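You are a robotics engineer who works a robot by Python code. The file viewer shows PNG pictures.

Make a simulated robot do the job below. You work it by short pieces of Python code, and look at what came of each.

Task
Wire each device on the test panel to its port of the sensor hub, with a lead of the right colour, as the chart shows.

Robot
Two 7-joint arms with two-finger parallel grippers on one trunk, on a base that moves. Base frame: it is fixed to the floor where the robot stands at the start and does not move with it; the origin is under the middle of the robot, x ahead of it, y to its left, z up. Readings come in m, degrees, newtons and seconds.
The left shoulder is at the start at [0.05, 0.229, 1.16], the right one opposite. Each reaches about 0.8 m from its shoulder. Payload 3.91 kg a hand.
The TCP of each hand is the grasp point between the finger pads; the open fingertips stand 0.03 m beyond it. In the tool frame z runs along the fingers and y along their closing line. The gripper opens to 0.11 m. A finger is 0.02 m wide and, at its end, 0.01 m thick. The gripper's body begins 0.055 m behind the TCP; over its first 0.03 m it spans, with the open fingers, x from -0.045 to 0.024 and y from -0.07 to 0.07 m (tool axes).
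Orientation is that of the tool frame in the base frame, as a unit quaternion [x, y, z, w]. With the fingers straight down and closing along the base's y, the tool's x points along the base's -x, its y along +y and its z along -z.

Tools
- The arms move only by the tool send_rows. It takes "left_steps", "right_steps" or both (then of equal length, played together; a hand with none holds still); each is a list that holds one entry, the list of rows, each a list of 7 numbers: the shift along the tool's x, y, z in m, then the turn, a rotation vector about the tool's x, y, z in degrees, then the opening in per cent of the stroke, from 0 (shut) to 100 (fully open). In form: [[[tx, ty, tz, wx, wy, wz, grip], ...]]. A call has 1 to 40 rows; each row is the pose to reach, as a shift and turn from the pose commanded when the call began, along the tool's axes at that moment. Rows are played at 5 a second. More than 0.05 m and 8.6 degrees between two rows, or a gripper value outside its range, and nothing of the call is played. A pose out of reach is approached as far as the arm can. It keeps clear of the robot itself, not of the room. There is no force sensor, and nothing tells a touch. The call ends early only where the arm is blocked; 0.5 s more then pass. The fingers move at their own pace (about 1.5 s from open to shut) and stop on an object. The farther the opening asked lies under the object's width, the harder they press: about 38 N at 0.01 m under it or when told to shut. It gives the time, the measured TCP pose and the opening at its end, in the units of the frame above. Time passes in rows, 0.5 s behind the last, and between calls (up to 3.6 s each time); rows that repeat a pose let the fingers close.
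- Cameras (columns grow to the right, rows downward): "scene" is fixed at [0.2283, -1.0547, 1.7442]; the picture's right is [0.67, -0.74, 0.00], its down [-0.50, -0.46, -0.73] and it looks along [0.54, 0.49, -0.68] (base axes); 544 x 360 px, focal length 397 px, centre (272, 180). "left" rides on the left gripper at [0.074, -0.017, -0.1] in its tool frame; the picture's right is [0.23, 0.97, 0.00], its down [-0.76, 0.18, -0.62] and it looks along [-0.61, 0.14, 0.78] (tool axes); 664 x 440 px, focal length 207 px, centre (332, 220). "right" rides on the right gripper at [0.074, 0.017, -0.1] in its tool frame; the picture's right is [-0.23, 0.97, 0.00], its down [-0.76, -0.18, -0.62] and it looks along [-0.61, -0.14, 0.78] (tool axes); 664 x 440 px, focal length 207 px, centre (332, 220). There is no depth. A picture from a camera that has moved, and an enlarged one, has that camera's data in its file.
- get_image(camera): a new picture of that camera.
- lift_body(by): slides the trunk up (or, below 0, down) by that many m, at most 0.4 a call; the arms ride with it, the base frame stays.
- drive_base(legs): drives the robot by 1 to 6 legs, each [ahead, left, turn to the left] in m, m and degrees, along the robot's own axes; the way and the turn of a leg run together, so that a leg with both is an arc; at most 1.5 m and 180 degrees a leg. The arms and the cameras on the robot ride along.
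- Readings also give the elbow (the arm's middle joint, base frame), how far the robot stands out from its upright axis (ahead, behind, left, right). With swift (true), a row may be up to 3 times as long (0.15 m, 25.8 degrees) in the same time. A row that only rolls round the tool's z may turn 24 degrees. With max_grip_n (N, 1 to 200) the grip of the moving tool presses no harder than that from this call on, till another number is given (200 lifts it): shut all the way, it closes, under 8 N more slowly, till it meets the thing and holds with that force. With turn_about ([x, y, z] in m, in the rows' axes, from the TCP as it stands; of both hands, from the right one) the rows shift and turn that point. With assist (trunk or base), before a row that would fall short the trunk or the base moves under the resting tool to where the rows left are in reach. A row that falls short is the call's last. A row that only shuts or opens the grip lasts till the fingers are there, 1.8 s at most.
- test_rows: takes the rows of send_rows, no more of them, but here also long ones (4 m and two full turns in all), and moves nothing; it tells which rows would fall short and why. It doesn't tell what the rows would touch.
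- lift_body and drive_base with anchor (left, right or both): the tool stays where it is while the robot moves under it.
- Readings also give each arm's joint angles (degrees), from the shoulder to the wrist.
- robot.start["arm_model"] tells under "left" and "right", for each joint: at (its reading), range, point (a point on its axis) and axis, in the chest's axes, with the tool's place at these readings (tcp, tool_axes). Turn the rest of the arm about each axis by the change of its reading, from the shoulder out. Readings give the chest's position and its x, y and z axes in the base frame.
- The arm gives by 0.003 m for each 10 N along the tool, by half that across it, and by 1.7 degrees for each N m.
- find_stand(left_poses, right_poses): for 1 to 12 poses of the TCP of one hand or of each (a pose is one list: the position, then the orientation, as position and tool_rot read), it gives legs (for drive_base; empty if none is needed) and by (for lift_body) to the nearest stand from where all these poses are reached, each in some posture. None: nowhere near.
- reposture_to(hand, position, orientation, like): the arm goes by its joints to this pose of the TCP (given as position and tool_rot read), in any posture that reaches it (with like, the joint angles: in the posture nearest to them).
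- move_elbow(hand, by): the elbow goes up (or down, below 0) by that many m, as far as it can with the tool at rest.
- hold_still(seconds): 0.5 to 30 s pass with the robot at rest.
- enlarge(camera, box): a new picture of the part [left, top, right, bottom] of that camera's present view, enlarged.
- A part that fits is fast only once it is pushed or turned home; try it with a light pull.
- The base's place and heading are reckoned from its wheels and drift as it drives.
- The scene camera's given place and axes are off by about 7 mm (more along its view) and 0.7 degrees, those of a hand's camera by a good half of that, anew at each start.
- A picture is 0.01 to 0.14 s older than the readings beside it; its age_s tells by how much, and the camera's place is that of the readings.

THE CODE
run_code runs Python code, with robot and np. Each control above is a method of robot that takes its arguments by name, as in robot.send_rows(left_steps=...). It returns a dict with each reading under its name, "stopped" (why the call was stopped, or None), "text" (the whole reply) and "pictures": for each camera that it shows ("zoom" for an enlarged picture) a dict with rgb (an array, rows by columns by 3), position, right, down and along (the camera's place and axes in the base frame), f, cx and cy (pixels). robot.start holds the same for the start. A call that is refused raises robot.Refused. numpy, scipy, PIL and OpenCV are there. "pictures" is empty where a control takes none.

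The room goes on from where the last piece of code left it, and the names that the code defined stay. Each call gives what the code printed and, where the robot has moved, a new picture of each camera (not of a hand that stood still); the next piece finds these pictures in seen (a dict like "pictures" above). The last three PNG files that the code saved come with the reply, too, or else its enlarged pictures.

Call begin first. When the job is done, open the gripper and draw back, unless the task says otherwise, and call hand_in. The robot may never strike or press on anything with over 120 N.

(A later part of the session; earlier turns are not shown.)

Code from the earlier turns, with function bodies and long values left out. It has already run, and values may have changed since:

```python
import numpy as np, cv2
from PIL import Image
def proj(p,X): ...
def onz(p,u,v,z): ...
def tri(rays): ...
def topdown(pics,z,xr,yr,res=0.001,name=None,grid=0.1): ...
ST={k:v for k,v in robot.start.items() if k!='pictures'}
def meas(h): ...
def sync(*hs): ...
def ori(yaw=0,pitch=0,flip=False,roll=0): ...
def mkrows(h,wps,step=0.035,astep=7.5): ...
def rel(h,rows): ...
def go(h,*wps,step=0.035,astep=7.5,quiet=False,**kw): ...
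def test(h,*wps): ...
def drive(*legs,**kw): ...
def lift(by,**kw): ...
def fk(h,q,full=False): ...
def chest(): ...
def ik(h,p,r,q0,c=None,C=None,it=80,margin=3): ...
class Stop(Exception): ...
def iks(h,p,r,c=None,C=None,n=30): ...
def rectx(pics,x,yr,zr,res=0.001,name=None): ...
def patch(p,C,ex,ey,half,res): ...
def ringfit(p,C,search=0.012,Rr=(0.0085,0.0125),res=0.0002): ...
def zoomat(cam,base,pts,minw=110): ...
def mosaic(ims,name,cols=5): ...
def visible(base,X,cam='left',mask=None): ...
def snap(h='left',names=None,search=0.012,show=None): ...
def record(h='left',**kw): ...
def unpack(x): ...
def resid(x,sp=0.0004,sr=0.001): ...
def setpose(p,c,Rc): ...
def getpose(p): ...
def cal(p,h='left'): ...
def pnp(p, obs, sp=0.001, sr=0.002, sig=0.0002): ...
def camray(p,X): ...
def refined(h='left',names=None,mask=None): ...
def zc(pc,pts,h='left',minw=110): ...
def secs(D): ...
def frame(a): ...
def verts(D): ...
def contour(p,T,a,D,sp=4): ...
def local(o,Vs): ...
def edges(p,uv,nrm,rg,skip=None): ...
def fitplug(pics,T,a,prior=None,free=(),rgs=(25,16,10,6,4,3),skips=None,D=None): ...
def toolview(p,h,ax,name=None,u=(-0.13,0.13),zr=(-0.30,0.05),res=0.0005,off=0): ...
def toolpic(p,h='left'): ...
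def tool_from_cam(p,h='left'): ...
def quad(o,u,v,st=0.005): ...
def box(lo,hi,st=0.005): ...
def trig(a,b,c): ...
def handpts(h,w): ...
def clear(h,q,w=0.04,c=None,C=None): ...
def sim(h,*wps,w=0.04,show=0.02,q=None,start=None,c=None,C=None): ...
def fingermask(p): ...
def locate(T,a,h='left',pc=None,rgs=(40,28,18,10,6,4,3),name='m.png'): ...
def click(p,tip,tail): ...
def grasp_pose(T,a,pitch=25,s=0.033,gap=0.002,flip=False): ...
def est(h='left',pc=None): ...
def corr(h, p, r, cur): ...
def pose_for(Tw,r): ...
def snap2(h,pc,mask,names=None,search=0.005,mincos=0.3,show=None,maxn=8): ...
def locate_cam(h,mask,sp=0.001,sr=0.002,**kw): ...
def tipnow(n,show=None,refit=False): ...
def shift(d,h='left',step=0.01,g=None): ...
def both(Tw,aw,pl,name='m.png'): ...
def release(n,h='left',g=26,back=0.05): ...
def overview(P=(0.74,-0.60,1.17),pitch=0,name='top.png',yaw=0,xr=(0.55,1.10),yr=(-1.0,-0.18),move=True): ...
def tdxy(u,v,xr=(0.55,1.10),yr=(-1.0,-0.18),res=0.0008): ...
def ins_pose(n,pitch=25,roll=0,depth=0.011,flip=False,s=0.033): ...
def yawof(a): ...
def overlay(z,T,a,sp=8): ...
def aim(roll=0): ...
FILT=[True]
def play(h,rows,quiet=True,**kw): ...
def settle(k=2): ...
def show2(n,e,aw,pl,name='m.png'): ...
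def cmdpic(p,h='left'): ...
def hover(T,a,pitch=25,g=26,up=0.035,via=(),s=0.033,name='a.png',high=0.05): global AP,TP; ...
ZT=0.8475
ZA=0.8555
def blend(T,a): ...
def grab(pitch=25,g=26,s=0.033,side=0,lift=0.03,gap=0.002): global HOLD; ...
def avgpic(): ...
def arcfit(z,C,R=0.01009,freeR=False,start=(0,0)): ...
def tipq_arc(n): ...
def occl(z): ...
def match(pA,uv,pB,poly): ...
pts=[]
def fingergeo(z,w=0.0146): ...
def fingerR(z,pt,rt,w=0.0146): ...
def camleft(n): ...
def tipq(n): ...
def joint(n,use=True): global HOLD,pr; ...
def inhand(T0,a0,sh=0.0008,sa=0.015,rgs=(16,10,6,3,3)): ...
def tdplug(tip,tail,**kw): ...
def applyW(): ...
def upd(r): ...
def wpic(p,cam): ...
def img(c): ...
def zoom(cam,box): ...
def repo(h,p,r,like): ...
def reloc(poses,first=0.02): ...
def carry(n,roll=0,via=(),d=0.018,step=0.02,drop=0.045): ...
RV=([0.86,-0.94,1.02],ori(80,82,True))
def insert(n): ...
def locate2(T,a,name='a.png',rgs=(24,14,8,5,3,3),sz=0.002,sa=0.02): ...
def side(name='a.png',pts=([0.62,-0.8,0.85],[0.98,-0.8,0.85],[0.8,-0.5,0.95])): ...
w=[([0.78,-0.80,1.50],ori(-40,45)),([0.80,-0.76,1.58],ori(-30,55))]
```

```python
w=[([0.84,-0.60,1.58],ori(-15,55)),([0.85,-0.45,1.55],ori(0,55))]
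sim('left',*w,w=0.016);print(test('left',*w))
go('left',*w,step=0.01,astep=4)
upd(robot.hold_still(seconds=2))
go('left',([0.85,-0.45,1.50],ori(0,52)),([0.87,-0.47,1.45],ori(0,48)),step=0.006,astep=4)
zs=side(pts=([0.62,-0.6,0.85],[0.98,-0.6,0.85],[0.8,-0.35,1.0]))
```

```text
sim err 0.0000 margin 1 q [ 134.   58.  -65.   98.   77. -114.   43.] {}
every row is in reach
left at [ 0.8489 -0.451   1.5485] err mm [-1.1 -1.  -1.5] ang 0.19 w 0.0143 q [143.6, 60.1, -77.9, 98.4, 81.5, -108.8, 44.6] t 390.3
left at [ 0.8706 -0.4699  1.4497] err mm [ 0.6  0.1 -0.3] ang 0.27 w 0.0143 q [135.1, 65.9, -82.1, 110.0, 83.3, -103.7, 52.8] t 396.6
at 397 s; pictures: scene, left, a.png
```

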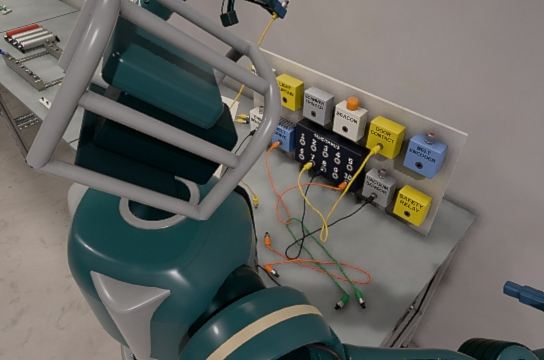

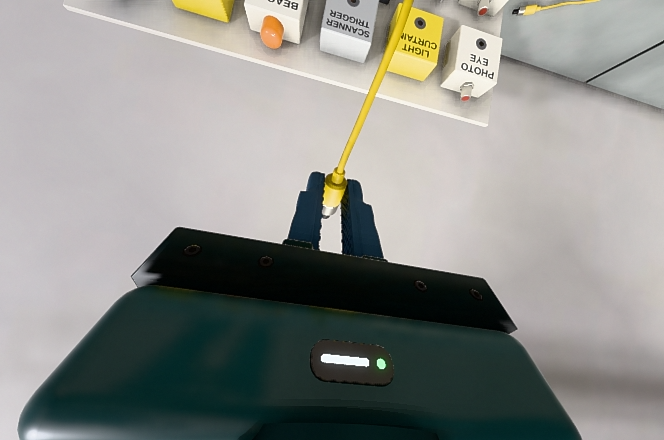

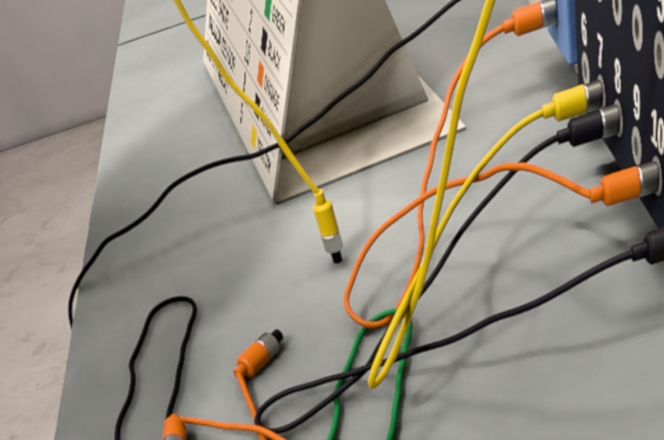

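```python
go('left',([0.83,-0.48,1.37],ori(0,42)),([0.84,-0.50,1.25],ori(0,32)),step=0.012,astep=4)
zs=side(pts=([0.62,-0.6,0.85],[0.98,-0.6,0.85],[0.8,-0.35,1.0]),name='b.png')
carry('9',via=[([0.93,-0.56,1.08],aim())],step=0.015,drop=0.05,d=0.016)
go('right',RV,quiet=True)
joint('9')
```

```text
left at [ 0.8383 -0.5005  1.25  ] err mm [-1.7 -0.5  0. ] ang 0.17 w 0.0143 q [119.6, 75.5, -93.0, 132.3, 82.5, -93.3, 69.6] t 401.5
sim err 0.0002 margin 14 q [  83.   42. -108.   79.   72.  -57.   62.] {'body-panel': 6, 'fing-panel': 12, 'fing-plug10': 17, 'fing-plug8': 19}
  tip [-16.9   -0.29  -1.49] [-0.1  0.1] lag [-0.4 -0.2 -1.1] 6,arc0.14 0.08
right pnp ['safety', '9', '5', '4', '3'] [-2.1  0.6 -0. ] [ 0.04  0.01 -0.04] 0.48
joint [-17.8   -0.4   -0.89] [-0.1 -0.3] [0.39, 0.3]
at 410 s; pictures: scene, right, left, b.png, j.png
```

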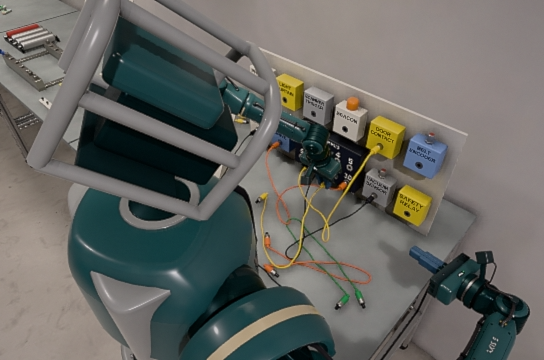

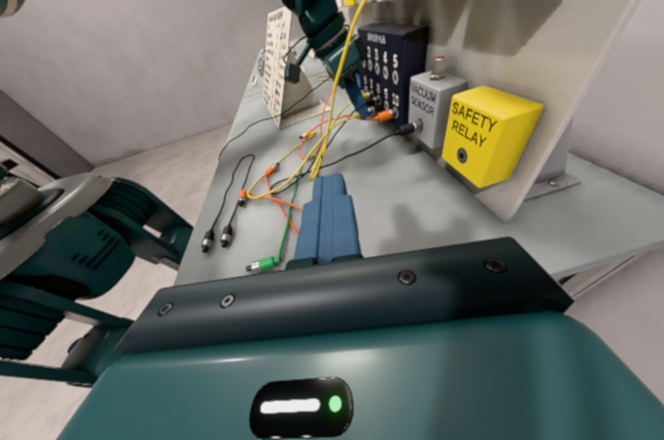

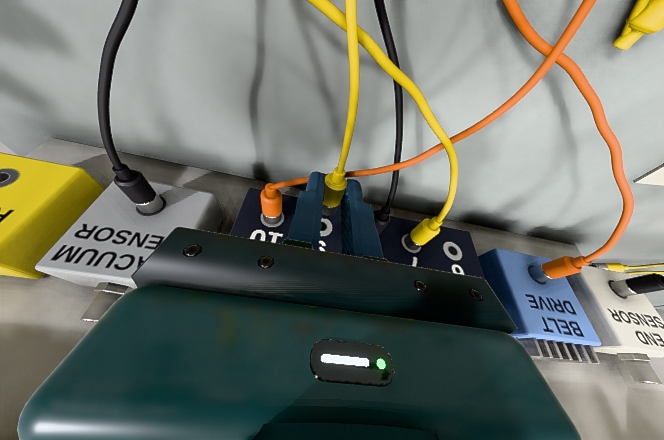

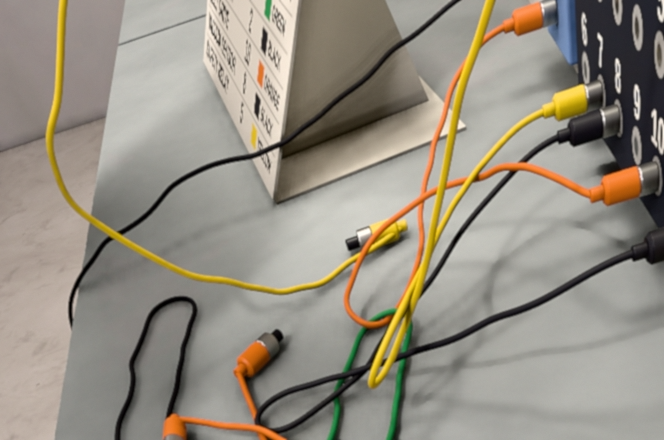

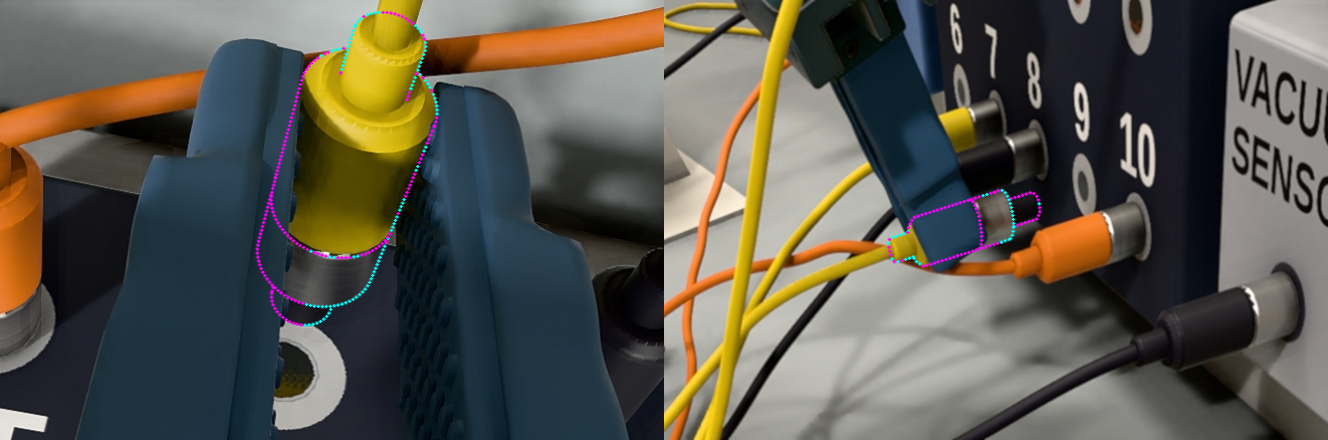

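```python
insert('9');release('9',g=24)
go('left',([0.90,-0.54,1.10],ori(0,15),24),quiet=True)
go('left',([0.84,-0.47,1.05],ori(0,5),100),quiet=True)
pl=cmdpic(img('left'));z=zc(pl,[[0.80,-0.36,ZA],[0.92,-0.50,ZA]]);Image.fromarray(z['rgb']).save('a.png')
```

```text
tip [-17.79  -0.39  -0.9 ] [-0.1 -0.3] lag [-0.3 -0.2 -1.1] 6,arc0.14 0.08
  tip [-5.22  0.67 -0.36] [-0.1 -0.4] lag [-1.4  0.6 -1.2] 6,arc0.10 0.05
  tip [-4.73  0.17  0.5 ] [-0.  -0.4] lag [-0.9  0.4 -0.5] 6,arc0.14 0.06
  tip [-4.71  0.25  0.47] [-0.  -0.4] lag [-0.9  0.6 -0.3] 6,arc0.18 0.08
  tip [-4.4   0.06 -0.06] [-0.1 -0.3] lag [-0.6  0.5 -0.6] 6,arc0.13 0.05
  tip [ 3.19 -0.03 -0.11] [-0.  -0.7] lag [-2.2  0.4 -0.4] 6,arc0.20 0.09
  tip [10.87  0.02 -0.07] [-0.1 -0.9] lag [-7.9  0.5 -0.2] 6,arc0.26 0.04
  tip [11.02  0.03 -0.12] [ 0.1 -0. ] lag [ 1.4  0.4 -0.9] 6,arc0.55 0.04
9 seated, depth 10.87, under pull 11.02
at 425 s; pictures: scene, left, m.png, a.png
```

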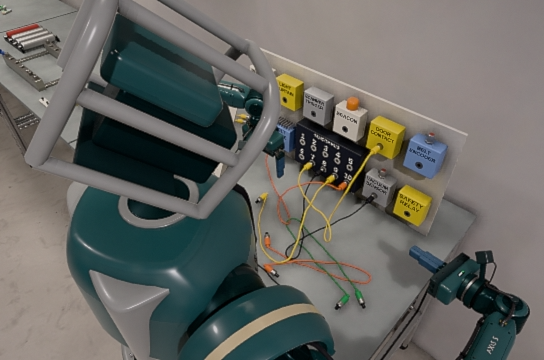

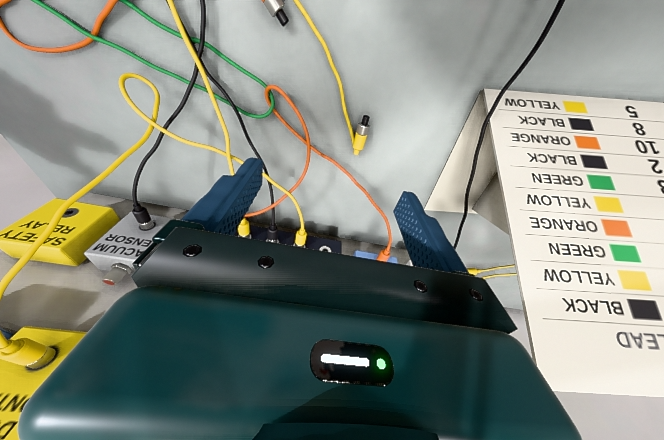

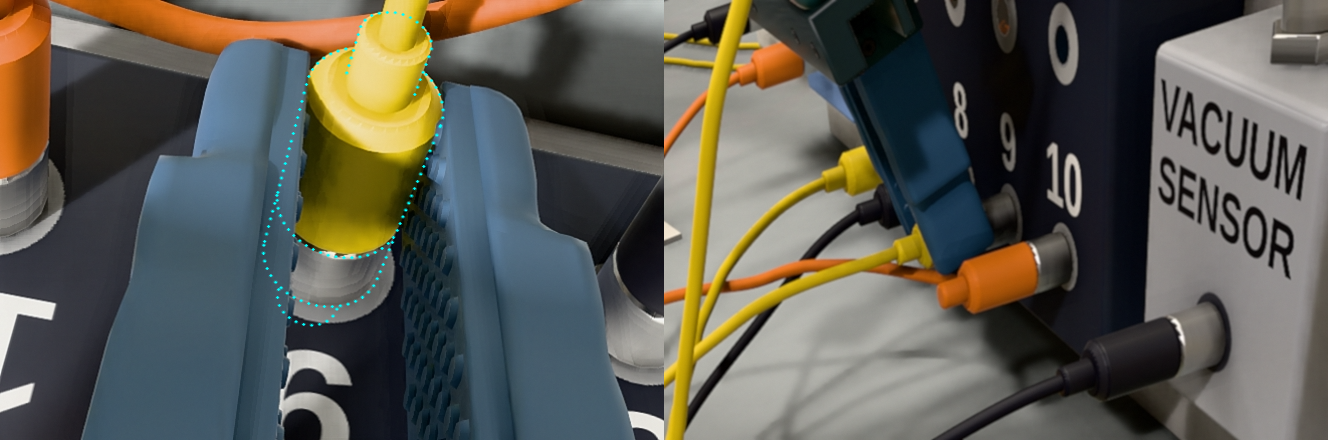

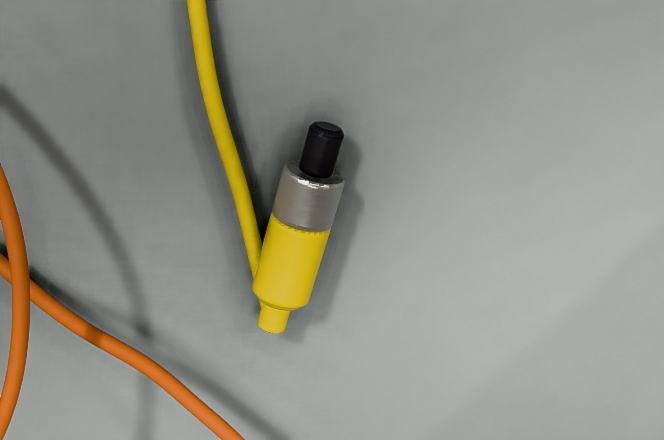

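```python
def pinch(G,yw,pitch=8,g=24,zc_=None,via=(),show='a.png'):
    r=ori(yw,pitch);zt=ZT+0.0028 if zc_ is None else zc_
    gp=np.array([G[0],G[1],zt])-r.apply([0,0,0.0305])
    w=list(via)+[(gp+[0,0,0.09],r,g),(gp+[0,0,0.03],r,g)]
    q,e,ws=sim('left',*w,(gp,r),w=g*0.0011);bad={k:v for k,v in ws.items() if v<0.004 and k!='fing-table'}
    if e>0.002 or bad: print('not going',bad);raise Stop()
    go('left',*w,quiet=True);FILT[0]=False
    try:
        go('left',(gp+[0,0,0.008],r,g,0.012),(gp,r,g,0.004),quiet=True);go('left',(None,None,0),quiet=True)
    finally: FILT[0]=True
    print('pinch width',ST['left_width'])
    if not 0.002<ST['left_width']<0.005: raise Stop()
    return gp,r
A=onz(z,200,35,ZT+0.003);B=onz(z,225,140,ZT+0.004);print(A,B,yawof(B-A))
G=onz(z,205,60,ZT+0.003)
gp,r=pinch(G,yawof(B-A))
go('left',(gp+[0,0,0.008],r),(gp+[-0.06,-0.005,0.008],r),(gp+[-0.115,0.01,0.008],ori(0,8)),step=0.01,astep=4)
shift([0,0,-0.006]);go('left',(None,None,24),quiet=True);shift([0,0,0.04],step=0.02)
go('left',([0.79,-0.44,1.0],ori(0,15),26),quiet=True)
```

```text
[ 0.8217 -0.4665  0.8505] [ 0.8427 -0.4544  0.8515] 29.997159839848745
sim err 0.0000 margin 24 q [  76.   65. -116.  110.   59.  -58.  102.] {'fing-table': 2}
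pinch width 0.0029
left at [ 0.7077 -0.4573  0.888 ] err mm [-0.2179 -1.2047 -0.5032] ang 0.22 w 0.0029 q [73.7, 78.2, -125.1, 131.1, 39.0, -56.2, 86.9] t 432.1
at 436 s; pictures: scene, left
```

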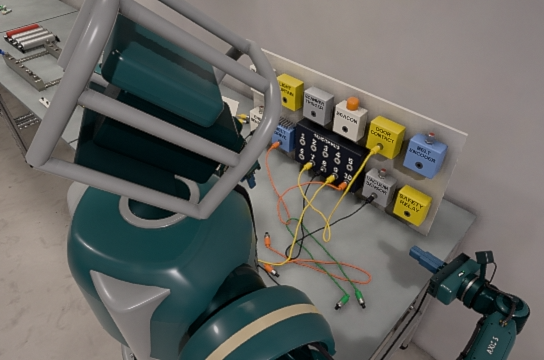

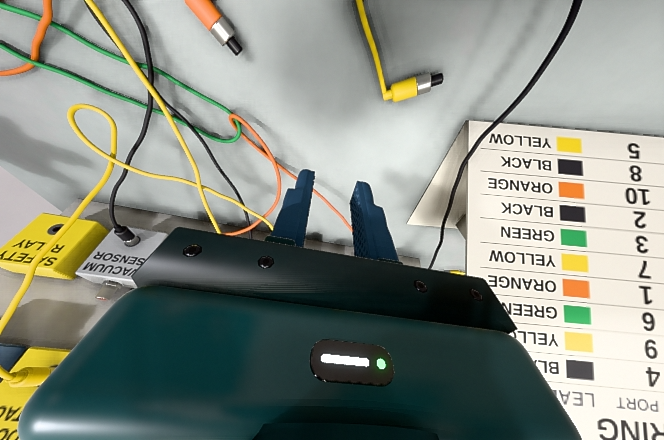

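```python
pl=cmdpic(img('left'));T,a=click(pl,(442,78),(385,96));T,a=locate(T,a,pc=pl,name='a.png')
gp,gr=grasp_pose(T,a,20)
for via in ([([0.78,-0.46,1.02],ori(70,20))],[([0.78,-0.46,1.05],ori(-90,10)),([0.78,-0.46,1.05],ori(-180,10))]):
    sim('left',*via,(gp+[0,0,0.085],gr),(gp,gr),w=0.028,show=0.03);print(test('left',*via,(gp+[0,0,0.085],gr),(gp,gr)))
```

```text
len 0.0511
plug [ 0.7443 -0.357   0.8555] yaw 120.9 dip -0.8 [0.84]
sim err 0.0002 margin 1 q [  7.  60. -32. 108.  50. -99. 168.] {'fing-table': 2}
every row is in reach
sim err 0.0142 margin 1 q [  96.   60. -146.  109.   76.  -62. -171.] {'fing-table': 1}
left hand would fall short: row 11, 12, 13 (row 11: joint 6, 7 at its end (1 is at the shoulder); short by 0.004 m and 46.0 degrees; another posture of the arm reaches the last pose; with assist the robot looks for a place from which the rows are in reach)
at 436 s; pictures: scene, a.png
```

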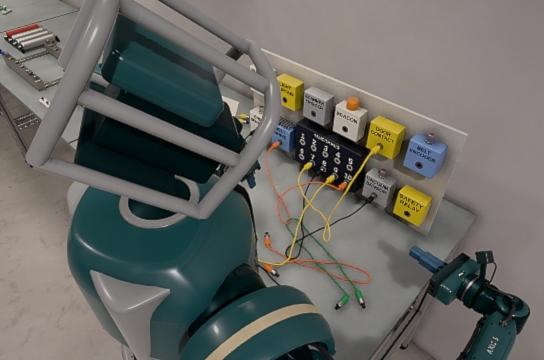

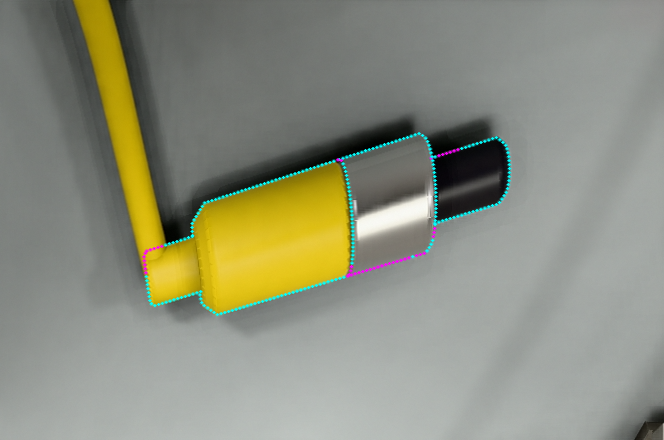

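```python
G=T-0.033*a;a2=np.array([np.cos(np.radians(95)),np.sin(np.radians(95)),0]);T2=G+0.033*a2
gp,gr=grasp_pose(T2,a2,20)
w=[([0.78,-0.44,1.02],ori(60,20),40),(gp+[0,0,0.085],gr),(gp+[0,0,0.035],gr)]
sim('left',*w,(gp,gr),w=0.044,show=0.03);print(test('left',*w,(gp,gr)))
go('left',*w);settle()
TP,AP=locate2(T,a)
G=blend(TP,AP);G=G[0]-0.033*G[1];TP,AP=G+0.033*a2,a2
grab(pitch=20,g=40)
```

```text
sim err 0.0000 margin 6 q [  71.   71. -115.  115.   57.  -75.  166.] {'fing-table': 2}
every row is in reach
left at [ 0.761  -0.3927  0.9165] err mm [-1.0462  1.956   0.0902] ang 0.23 w 0.0439 q [75.6, 74.6, -114.1, 119.2, 59.3, -78.8, 164.2] t 439.8
plug [ 0.7436 -0.3595  0.8566] yaw 121.6 dip 0.4 zG-ZA 0.9 [0.75]
dz 0.1 meas-cmd mm [-1.  -0.7  0. ]
width 0.0147
inhand [-35.52   0.56  40.79] shift along/up mm 4.90 -0.27 pitch 19.8 [0.41]
at 444 s; pictures: scene, left, a.png, b.png
```

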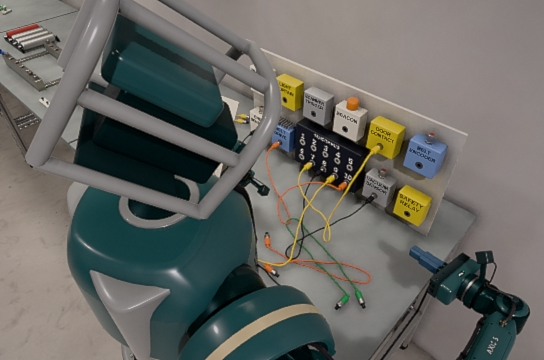

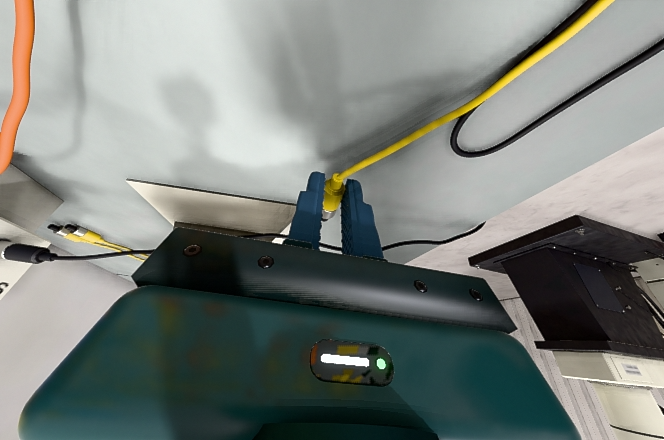

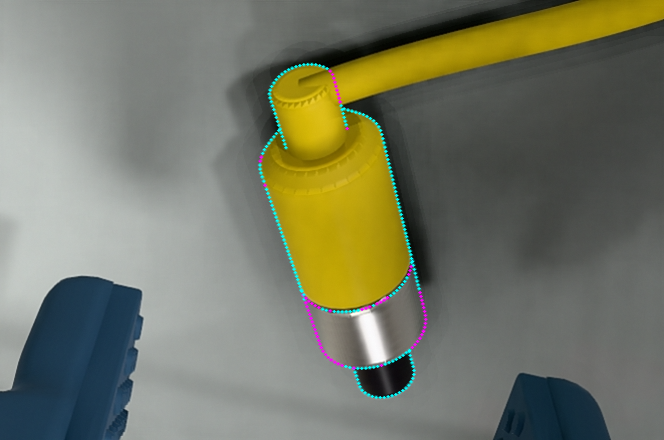

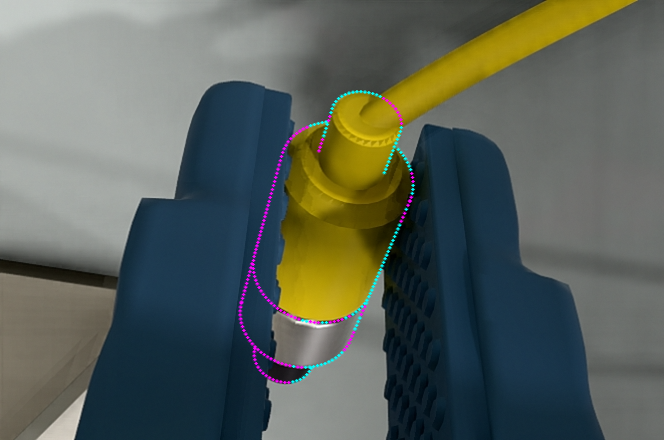

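```python
carry('light',via=[([0.79,-0.43,0.98],ori(60,20)),([0.88,-0.42,1.10],aim())],drop=0.01)
RVT=([0.86,-0.99,1.16],ori(80,88,True))
go('right',RVT,quiet=True)
joint('light')
```

```text
sim err 0.0001 margin 13 q [100.  73. -99.  87.  83. -74.  30.] {'fing-panel': 16}
  tip [-18.49   0.59   0.83] [0.2 0. ] lag [-0.5  0.4  0.6] scan,photo,1,2,beacon,arc0.21 0.76
right pnp ['enc', 'beacon', '3', 'scan', 'safety'] [-2.4 -1.4  0.9] [-0.11  0.07 -0.06] 0.3
joint [-19.07   0.63   1.35] [ 0.5 -0.2] [0.48, 0.49]
at 451 s; pictures: scene, right, left, j.png
```

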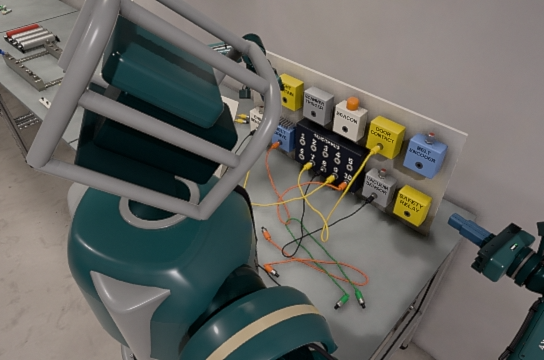

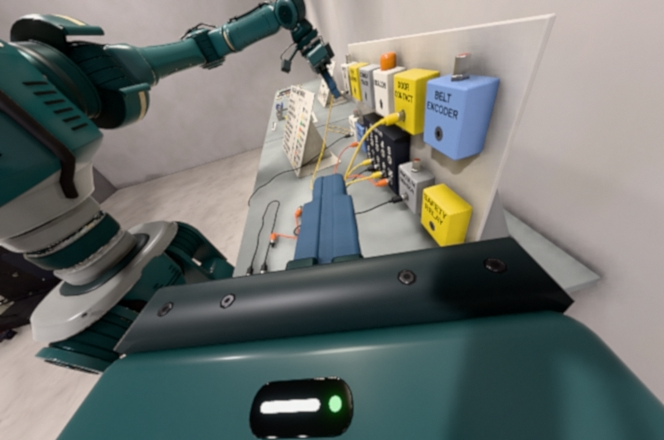

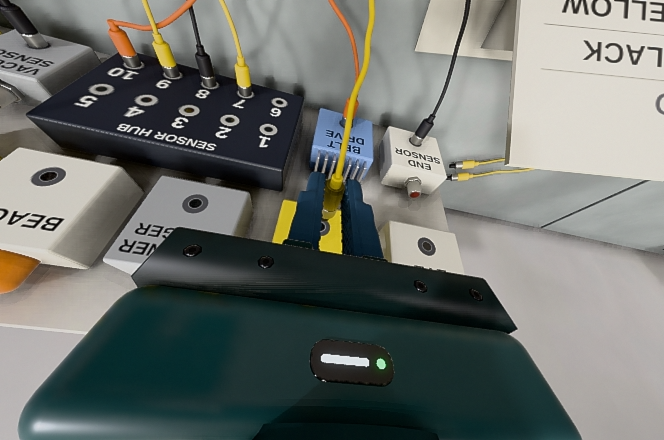

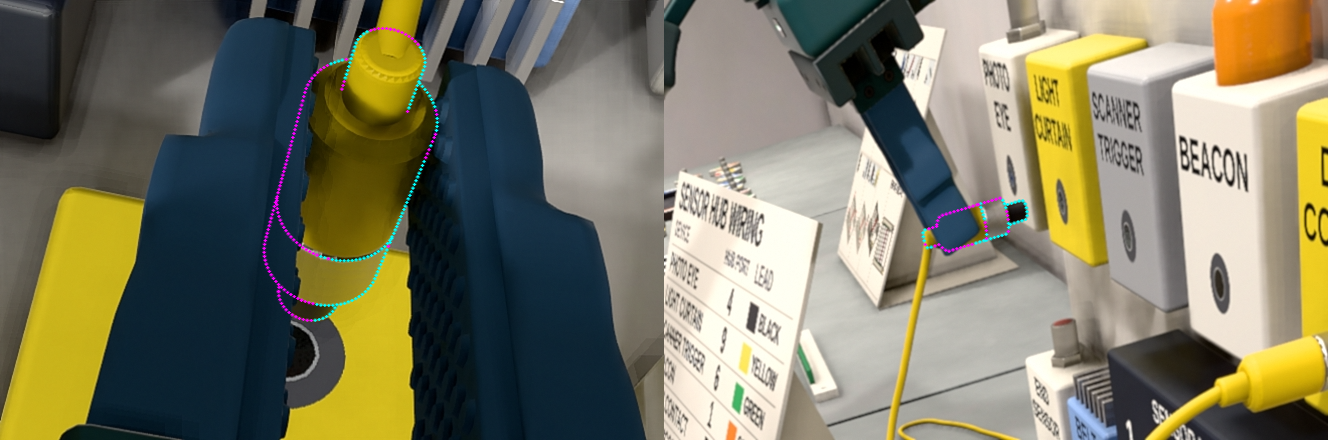

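```python
insert('light');release('light')
go('left',([0.88,-0.45,1.22],ori(0,15),100),quiet=True)
go('right',([0.80,-1.02,1.10],ori(75,70,True)),quiet=True)
ov=overview(P=(0.76,-0.62,1.17),yaw=-10,pitch=-5)
```

```text
tip [-19.07   0.63   1.35] [ 0.5 -0.2] lag [-0.5  0.4  0.6] scan,photo,1,2,beacon,arc0.21 0.76
  tip [-3.96 -1.36 -0.36] [-0.  -0.1] lag [-0.4 -0.9  0.3] scan,photo,1,2,beacon,arc0.19 0.74
  tip [-4.05  0.3  -0.46] [-0.  -0.1] lag [-0.5 -0.   0. ] scan,photo,1,2,beacon,arc0.18 0.71
  tip [-3.99  0.19  0.53] [-0.  -0.1] lag [-0.4  0.1  0.8] scan,photo,1,2,beacon,arc0.18 0.72
  tip [-4.02  0.21  0.44] [-0.  -0.1] lag [-0.4  0.2  1. ] scan,photo,1,2,beacon,arc0.18 0.72
  tip [ 2.58 -0.04 -0.46] [ 0.1 -0.4] lag [-2.7 -0.1  0.5] scan,photo,1,2,3,arc0.27 0.76
  tip [10.85  0.03 -0.48] [ 0.1 -1. ] lag [-7.7 -0.1  0.9] scan,photo,1,2,3,arc0.22 0.57
  tip [10.78  0.02 -0.38] [ 0.1 -0.2] lag [ 1.3 -0.1  0.4] scan,photo,1,2,3,arc0.20 0.57
light seated, depth 10.85, under pull 10.78
at 467 s; pictures: scene, right, left, m.png, top.png
```

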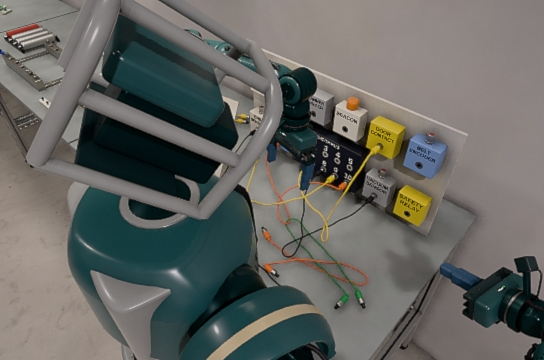

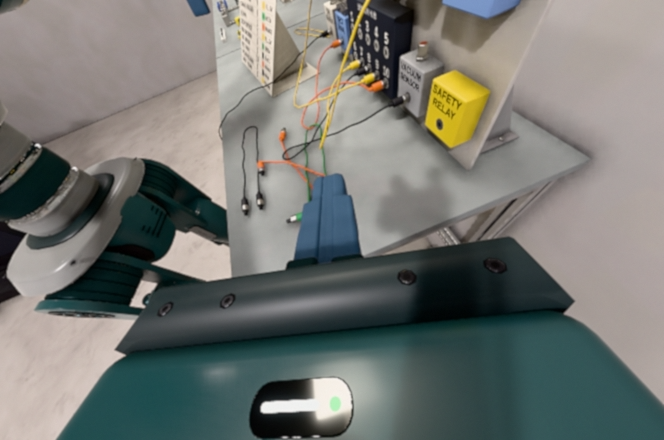

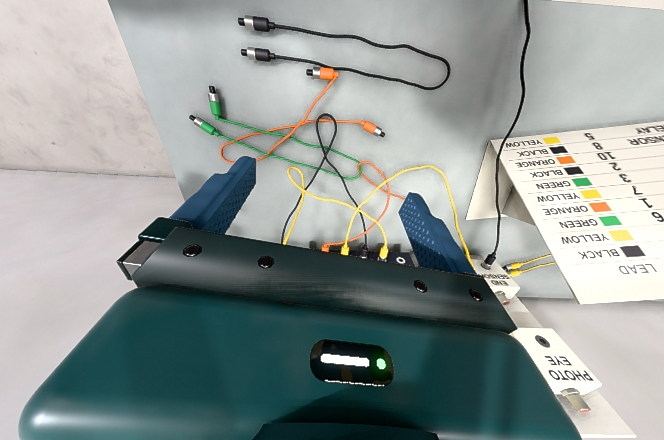

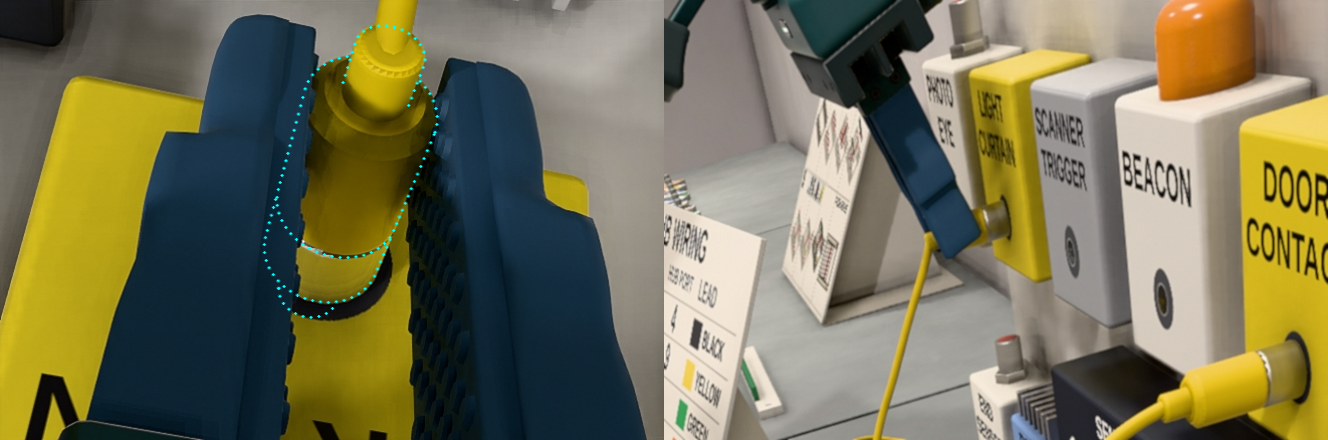

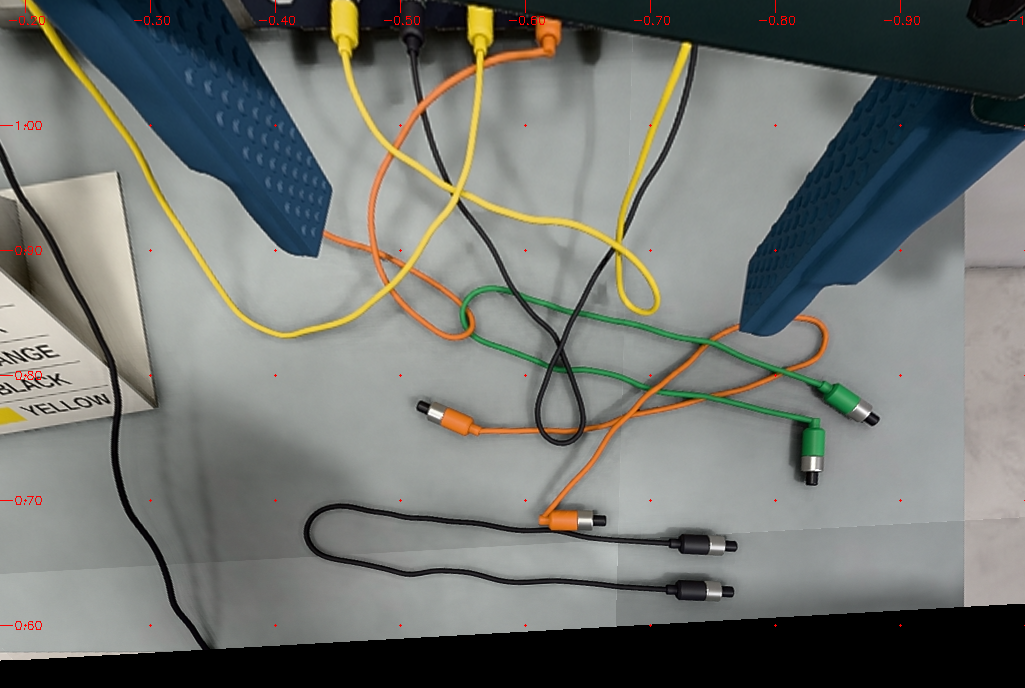

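```python
G=np.array([0.612,-0.338,0.868]);r=ori(16,-12);gp=G-r.apply([0,0,0.018])
w=[([0.72,-0.45,1.10],ori(10,-12),36),(gp+[0.02,0,0.10],r),(gp+[0,0,0.05],r)]
lw=[(gp,r),(gp+[0.01,-0.005,0.08],ori(16,-25)),(gp+[0.06,-0.04,0.18],ori(16,-30)),(gp+[0.12,-0.08,0.19],ori(16,-20))]
sim('left',*w,*lw,w=0.04,show=0.03);print(test('left',*w,*lw))
go('left',*w)
pc=cmdpic(img('left'));z=zc(pc,[G],minw=220);im=z['rgb'].copy()
for P_ in pts[:3]+[G]:
    u,v=proj(z,P_);cv2.drawMarker(im,(int(u),int(v)),(255,0,0),0,12)
pr=cal(img('right'),'right');zr=zc(pr,[G],'right');im2=zr['rgb'].copy()
for P_ in pts[:3]+[G]:
    u,v=proj(zr,P_);cv2.drawMarker(im2,(int(u),int(v)),(255,0,0),0,12)
mosaic([im,im2],'a.png')
```

```text
sim err 0.0001 margin 7 q [ 101.   90. -107.  122.  104.  -94.   63.] {'fing-table': 7}
every row is in reach
left at [ 0.6136 -0.3361  0.9369] err mm [-1.9974  0.8685  1.2933] ang 0.27 w 0.0397 q [84.8, 116.2, -125.2, 132.1, 73.2, -67.5, 48.7] t 470.1
at 470 s; pictures: scene, left, a.png
```

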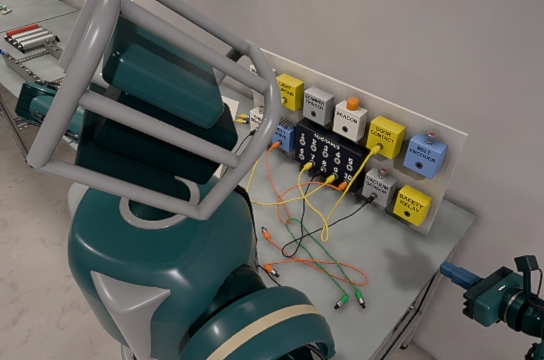

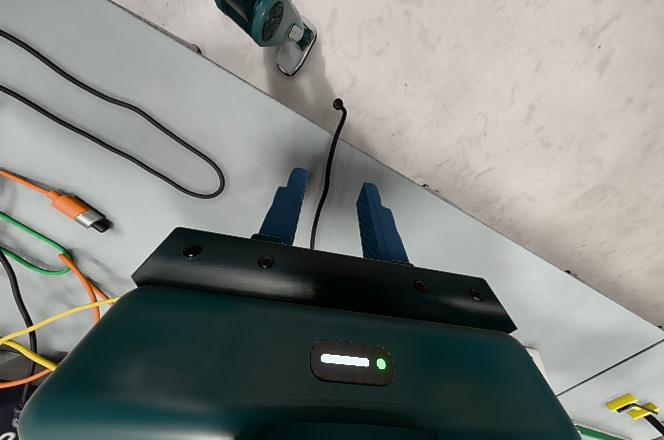

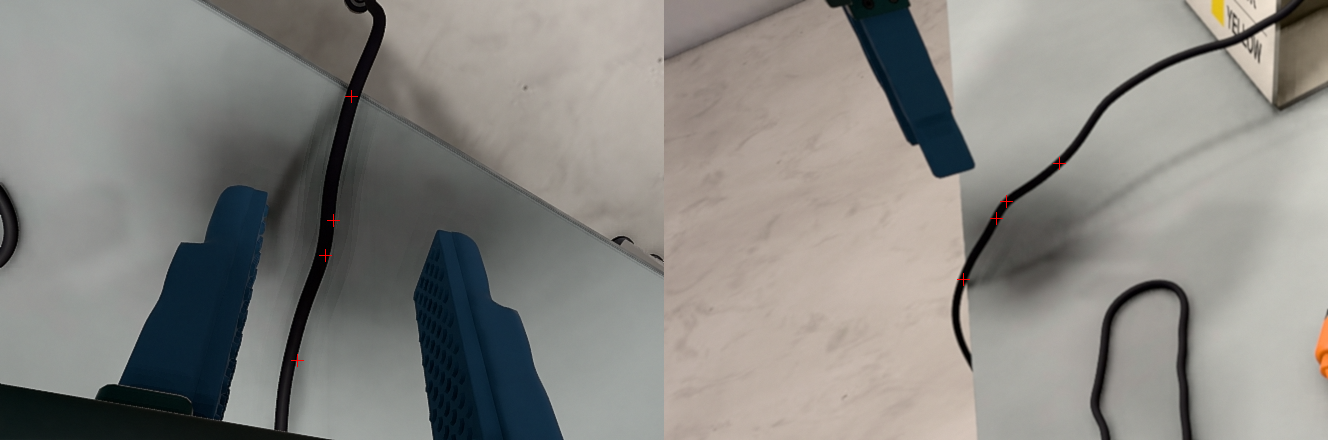

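```python
go('left',(gp,r),step=0.012,quiet=True);go('left',(None,None,0));
def at(Gp,r_): return (np.array(Gp)-r_.apply([0,0,0.018]),r_)
w=[at([0.638,-0.347,0.925],ori(14,-18)),at([0.685,-0.37,1.0],ori(8,-20))]
sim('left',*w,w=0.004)
go('left',*w,step=0.008,astep=3)
zs=side(pts=([0.55,-0.4,0.8],[0.98,-0.4,0.85],[0.7,-0.35,1.05]))
```

```text
left at [ 0.6153 -0.3363  0.8858] err mm [-0.2082  0.4379 -0.1947] ang 0.39 w 0.0033 q [77.1, 104.5, -130.7, 125.0, 68.7, -52.6, 55.6] t 472.4
sim err 0.0000 margin 17 q [  88.  100. -107.  126.   94.  -88.   47.] {}
left at [ 0.6909 -0.3702  1.0157] err mm [-0.1964 -1.0568 -1.2145] ang 0.51 w 0.0033 q [81.9, 99.7, -102.1, 125.7, 94.5, -86.4, 47.9] t 477.2
at 477 s; pictures: scene, left, a.png
```

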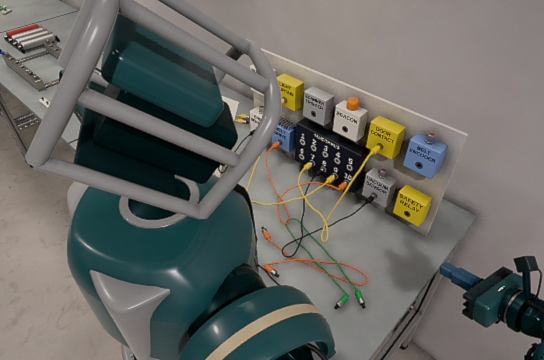

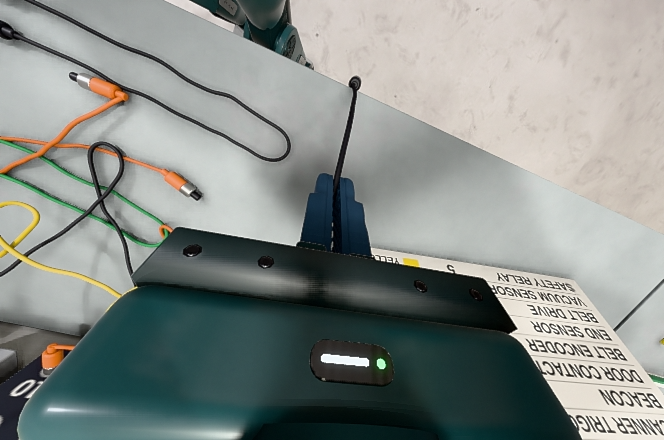

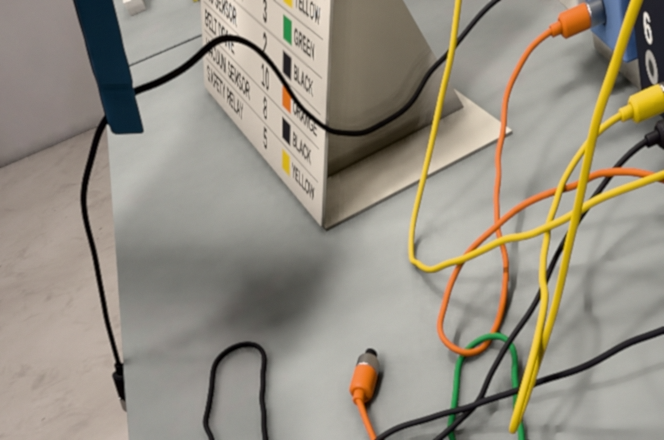

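```python
w=[at([0.70,-0.375,1.055],ori(8,-20)),at([0.76,-0.385,1.06],ori(0,-15))]
sim('left',*w,w=0.004,show=0.04)
go('left',*w,step=0.008,astep=3)
w=[at([0.755,-0.36,1.05],ori(-35,-10)),at([0.735,-0.32,1.02],ori(40,-10))]
zs=side(pts=([0.55,-0.4,0.8],[0.98,-0.4,0.85],[0.7,-0.35,1.05]))
```

```text
sim err 0.0000 margin 18 q [ 89.  90. -93. 119.  98. -97.  43.] {}
left at [ 0.7652 -0.386   1.0766] err mm [ 0.5413 -1.     -0.7867] ang 0.29 w 0.0033 q [86.0, 89.9, -90.7, 118.5, 98.2, -96.7, 43.8] t 482.7
at 483 s; pictures: scene, left, a.png
```

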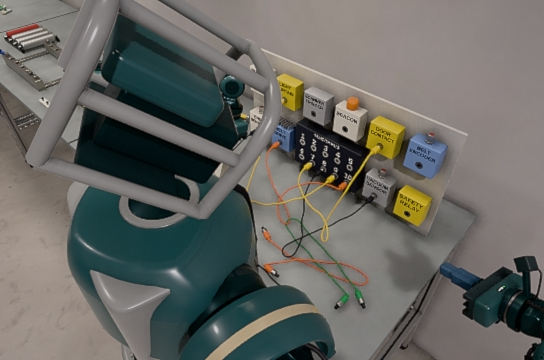

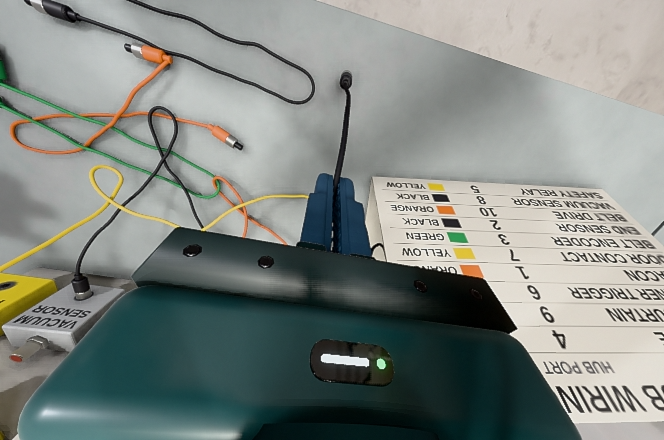

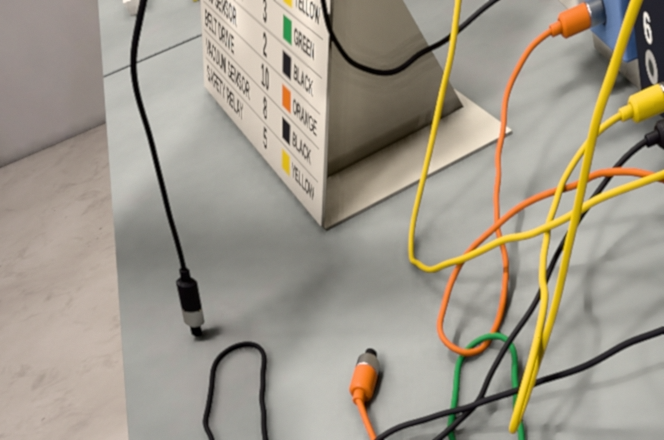

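```python
w=[at([0.75,-0.34,1.068],ori(-40,-12)),at([0.70,-0.27,1.065],ori(-80,-10))]
w2=[at([0.70,-0.275,1.04],ori(-80,-10)),at([0.705,-0.31,0.98],ori(-80,-8)),at([0.71,-0.35,0.91],ori(-75,0)),at([0.715,-0.365,0.868],ori(-72,0))]
sim('left',*w,*w2,w=0.004,show=0.04);print(test('left',*w,*w2))
go('left',*w,step=0.008,astep=3);upd(robot.hold_still(seconds=1.5))
go('left',*w2,step=0.007,astep=3)
zs=side(pts=([0.55,-0.3,0.8],[0.9,-0.3,0.85],[0.7,-0.25,1.0]))
```

```text
sim err 0.0000 margin 12 q [  77.   92. -124.  121.   62.  -51.  -18.] {'fing-table': 9}
every row is in reach
left at [ 0.6998 -0.2747  1.0829] err mm [-0.7428 -1.6218  0.1735] ang 0.16 w 0.0033 q [87.0, 118.3, -90.3, 131.3, 81.2, -93.1, -52.3] t 488.8
left at [ 0.7147 -0.3642  0.8869] err mm [-0.3  0.8  0.9] ang 0.22 w 0.0033 q [73.9, 92.5, -120.0, 121.7, 62.1, -51.9, -18.6] t 498.1
at 498 s; pictures: scene, left, a.png
```

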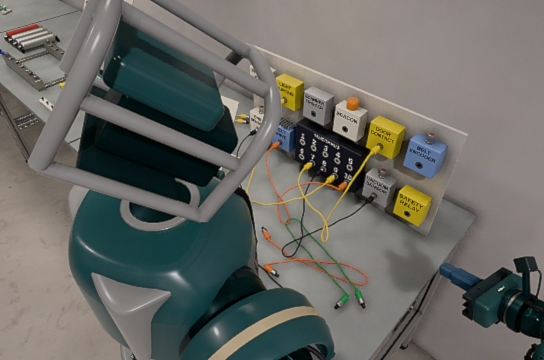

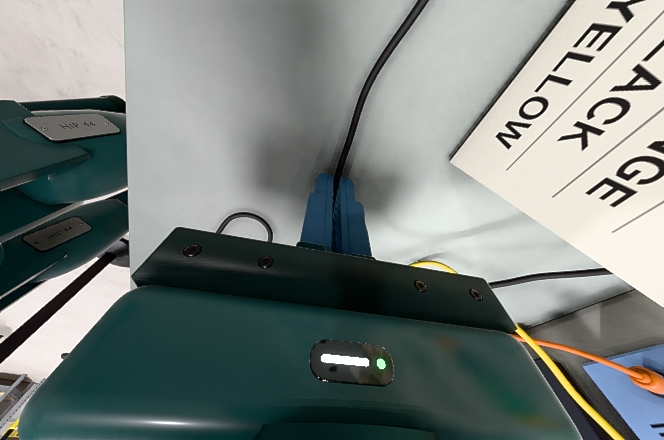

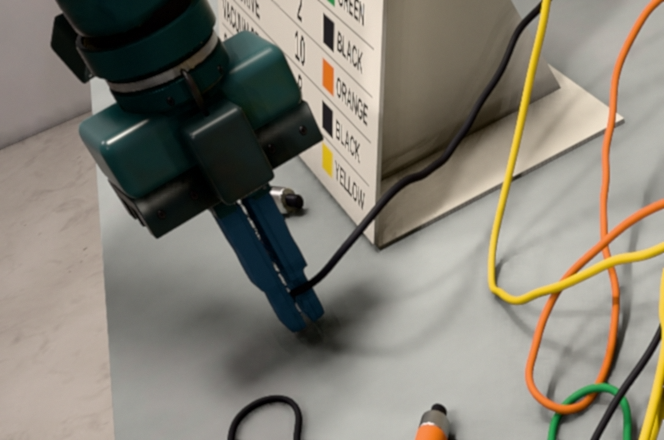

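```python
go('left',(None,None,30),quiet=True);shift([0,0,0.06],step=0.015)
go('left',([0.69,-0.27,1.02],ori(-60,-10),60),quiet=True)
pl=cmdpic(img('left'));z=zc(pl,[[0.62,-0.32,ZA],[0.77,-0.15,ZA]]);Image.fromarray(z['rgb']).save('a.png');print(ST['chest position'])
```

```text
[ 0.3787 -0.6994  1.2792]
at 501 s; pictures: scene, left, a.png
```

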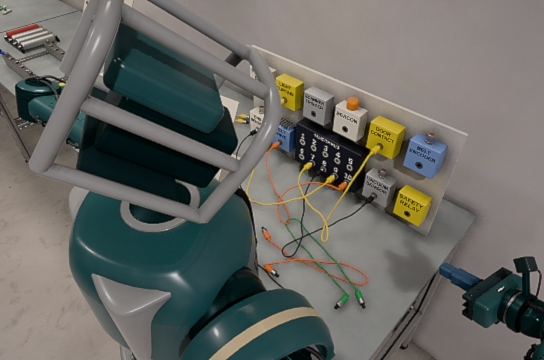

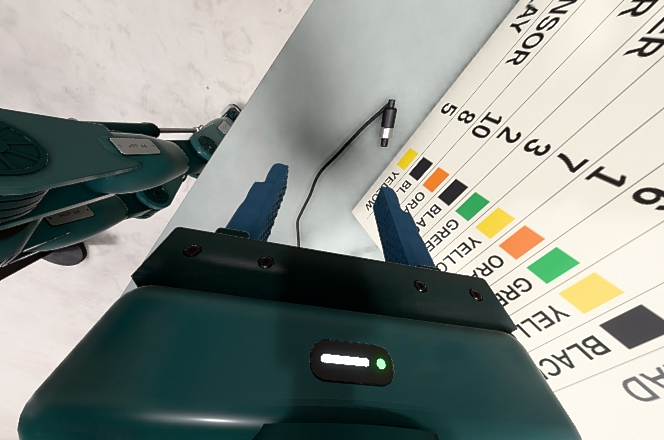

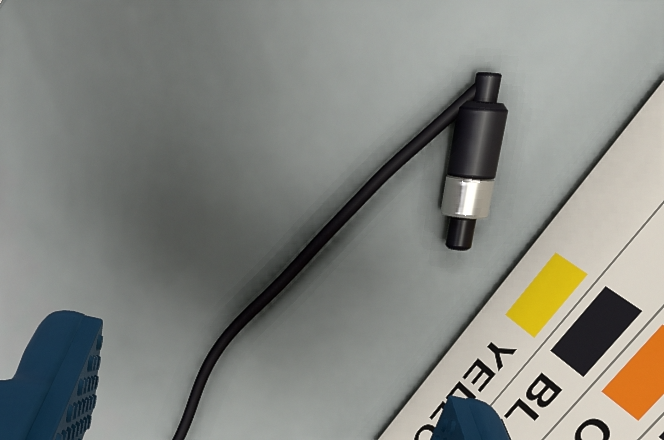

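```python
T,a=click(z,(458,248),(488,73));T,a=locate(T,a,pc=pl,name=None)
hover(T,a,pitch=15,g=20,s=0.014)
def reorient(T,a,yaw2,tail2,pitch=15,s=0.014,g=20,side=0,h=0.008,via=()):
    Tq,ah,dz=blend(T,a);gp,gr=grasp_pose(Tq,ah,pitch,s);gp=gp+gr.apply([0,side,0])+[0,0,dz]
    a2=np.array([np.cos(np.radians(yaw2)),np.sin(np.radians(yaw2)),0]);T2=np.r_[tail2,ZA]+0.053*a2
    gp2,gr2=grasp_pose(T2,a2,pitch,s);gp2=gp2+[0,0,dz+0.0005]
    w=[(gp+[0,0,h],gr)]+list(via)+[(gp2+[0,0,h],gr2),(gp2,gr2,None,0.004)]
    q,e,ws=sim('left',(gp,gr),*w,w=g*0.0011);bad={k:v for k,v in ws.items() if v<0.004 and k!='fing-table'}
    if e>0.002 or bad: print('not going',bad);raise Stop()
    FILT[0]=False
    try:
        go('left',(gp+[0,0,0.01],gr,g,0.015),(gp,gr,g,0.005),quiet=True);go('left',(None,None,0),quiet=True);print('width',ST['left_width'])
        if not 0.012<ST['left_width']<0.0165: raise Stop()
        go('left',*w,step=0.012,astep=5,quiet=True);go('left',(None,None,24),quiet=True);shift([0,0,0.035],step=0.012)
    finally: FILT[0]=True
    return T2,a2
tail=TP-0.053*AP;print(tail)
T,a=reorient(TP,AP,35,tail[:2]+[-0.045,0.0])
```

```text
len 0.0527
plug [ 0.7344 -0.2112  0.8555] yaw -50.5 dip -0.2 [0.73]
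sim err 0.0001 margin 12 q [  96.  113. -135.   94.  101.  -43.  -64.] {'fing-table': 2, 'fing-chart': 7}
plug [ 0.7369 -0.2134  0.854 ] yaw -50.5 dip 3.2 zG-ZA -3.1 [0.68]
[ 0.7033 -0.1725  0.8511]
sim err 0.0002 margin 11 q [  95.  121. -134.  104.   62.  -41.   48.] {'fing-table': 1, 'fing-chart': 5}
width 0.0149
at 512 s; pictures: scene, left, a.png
```

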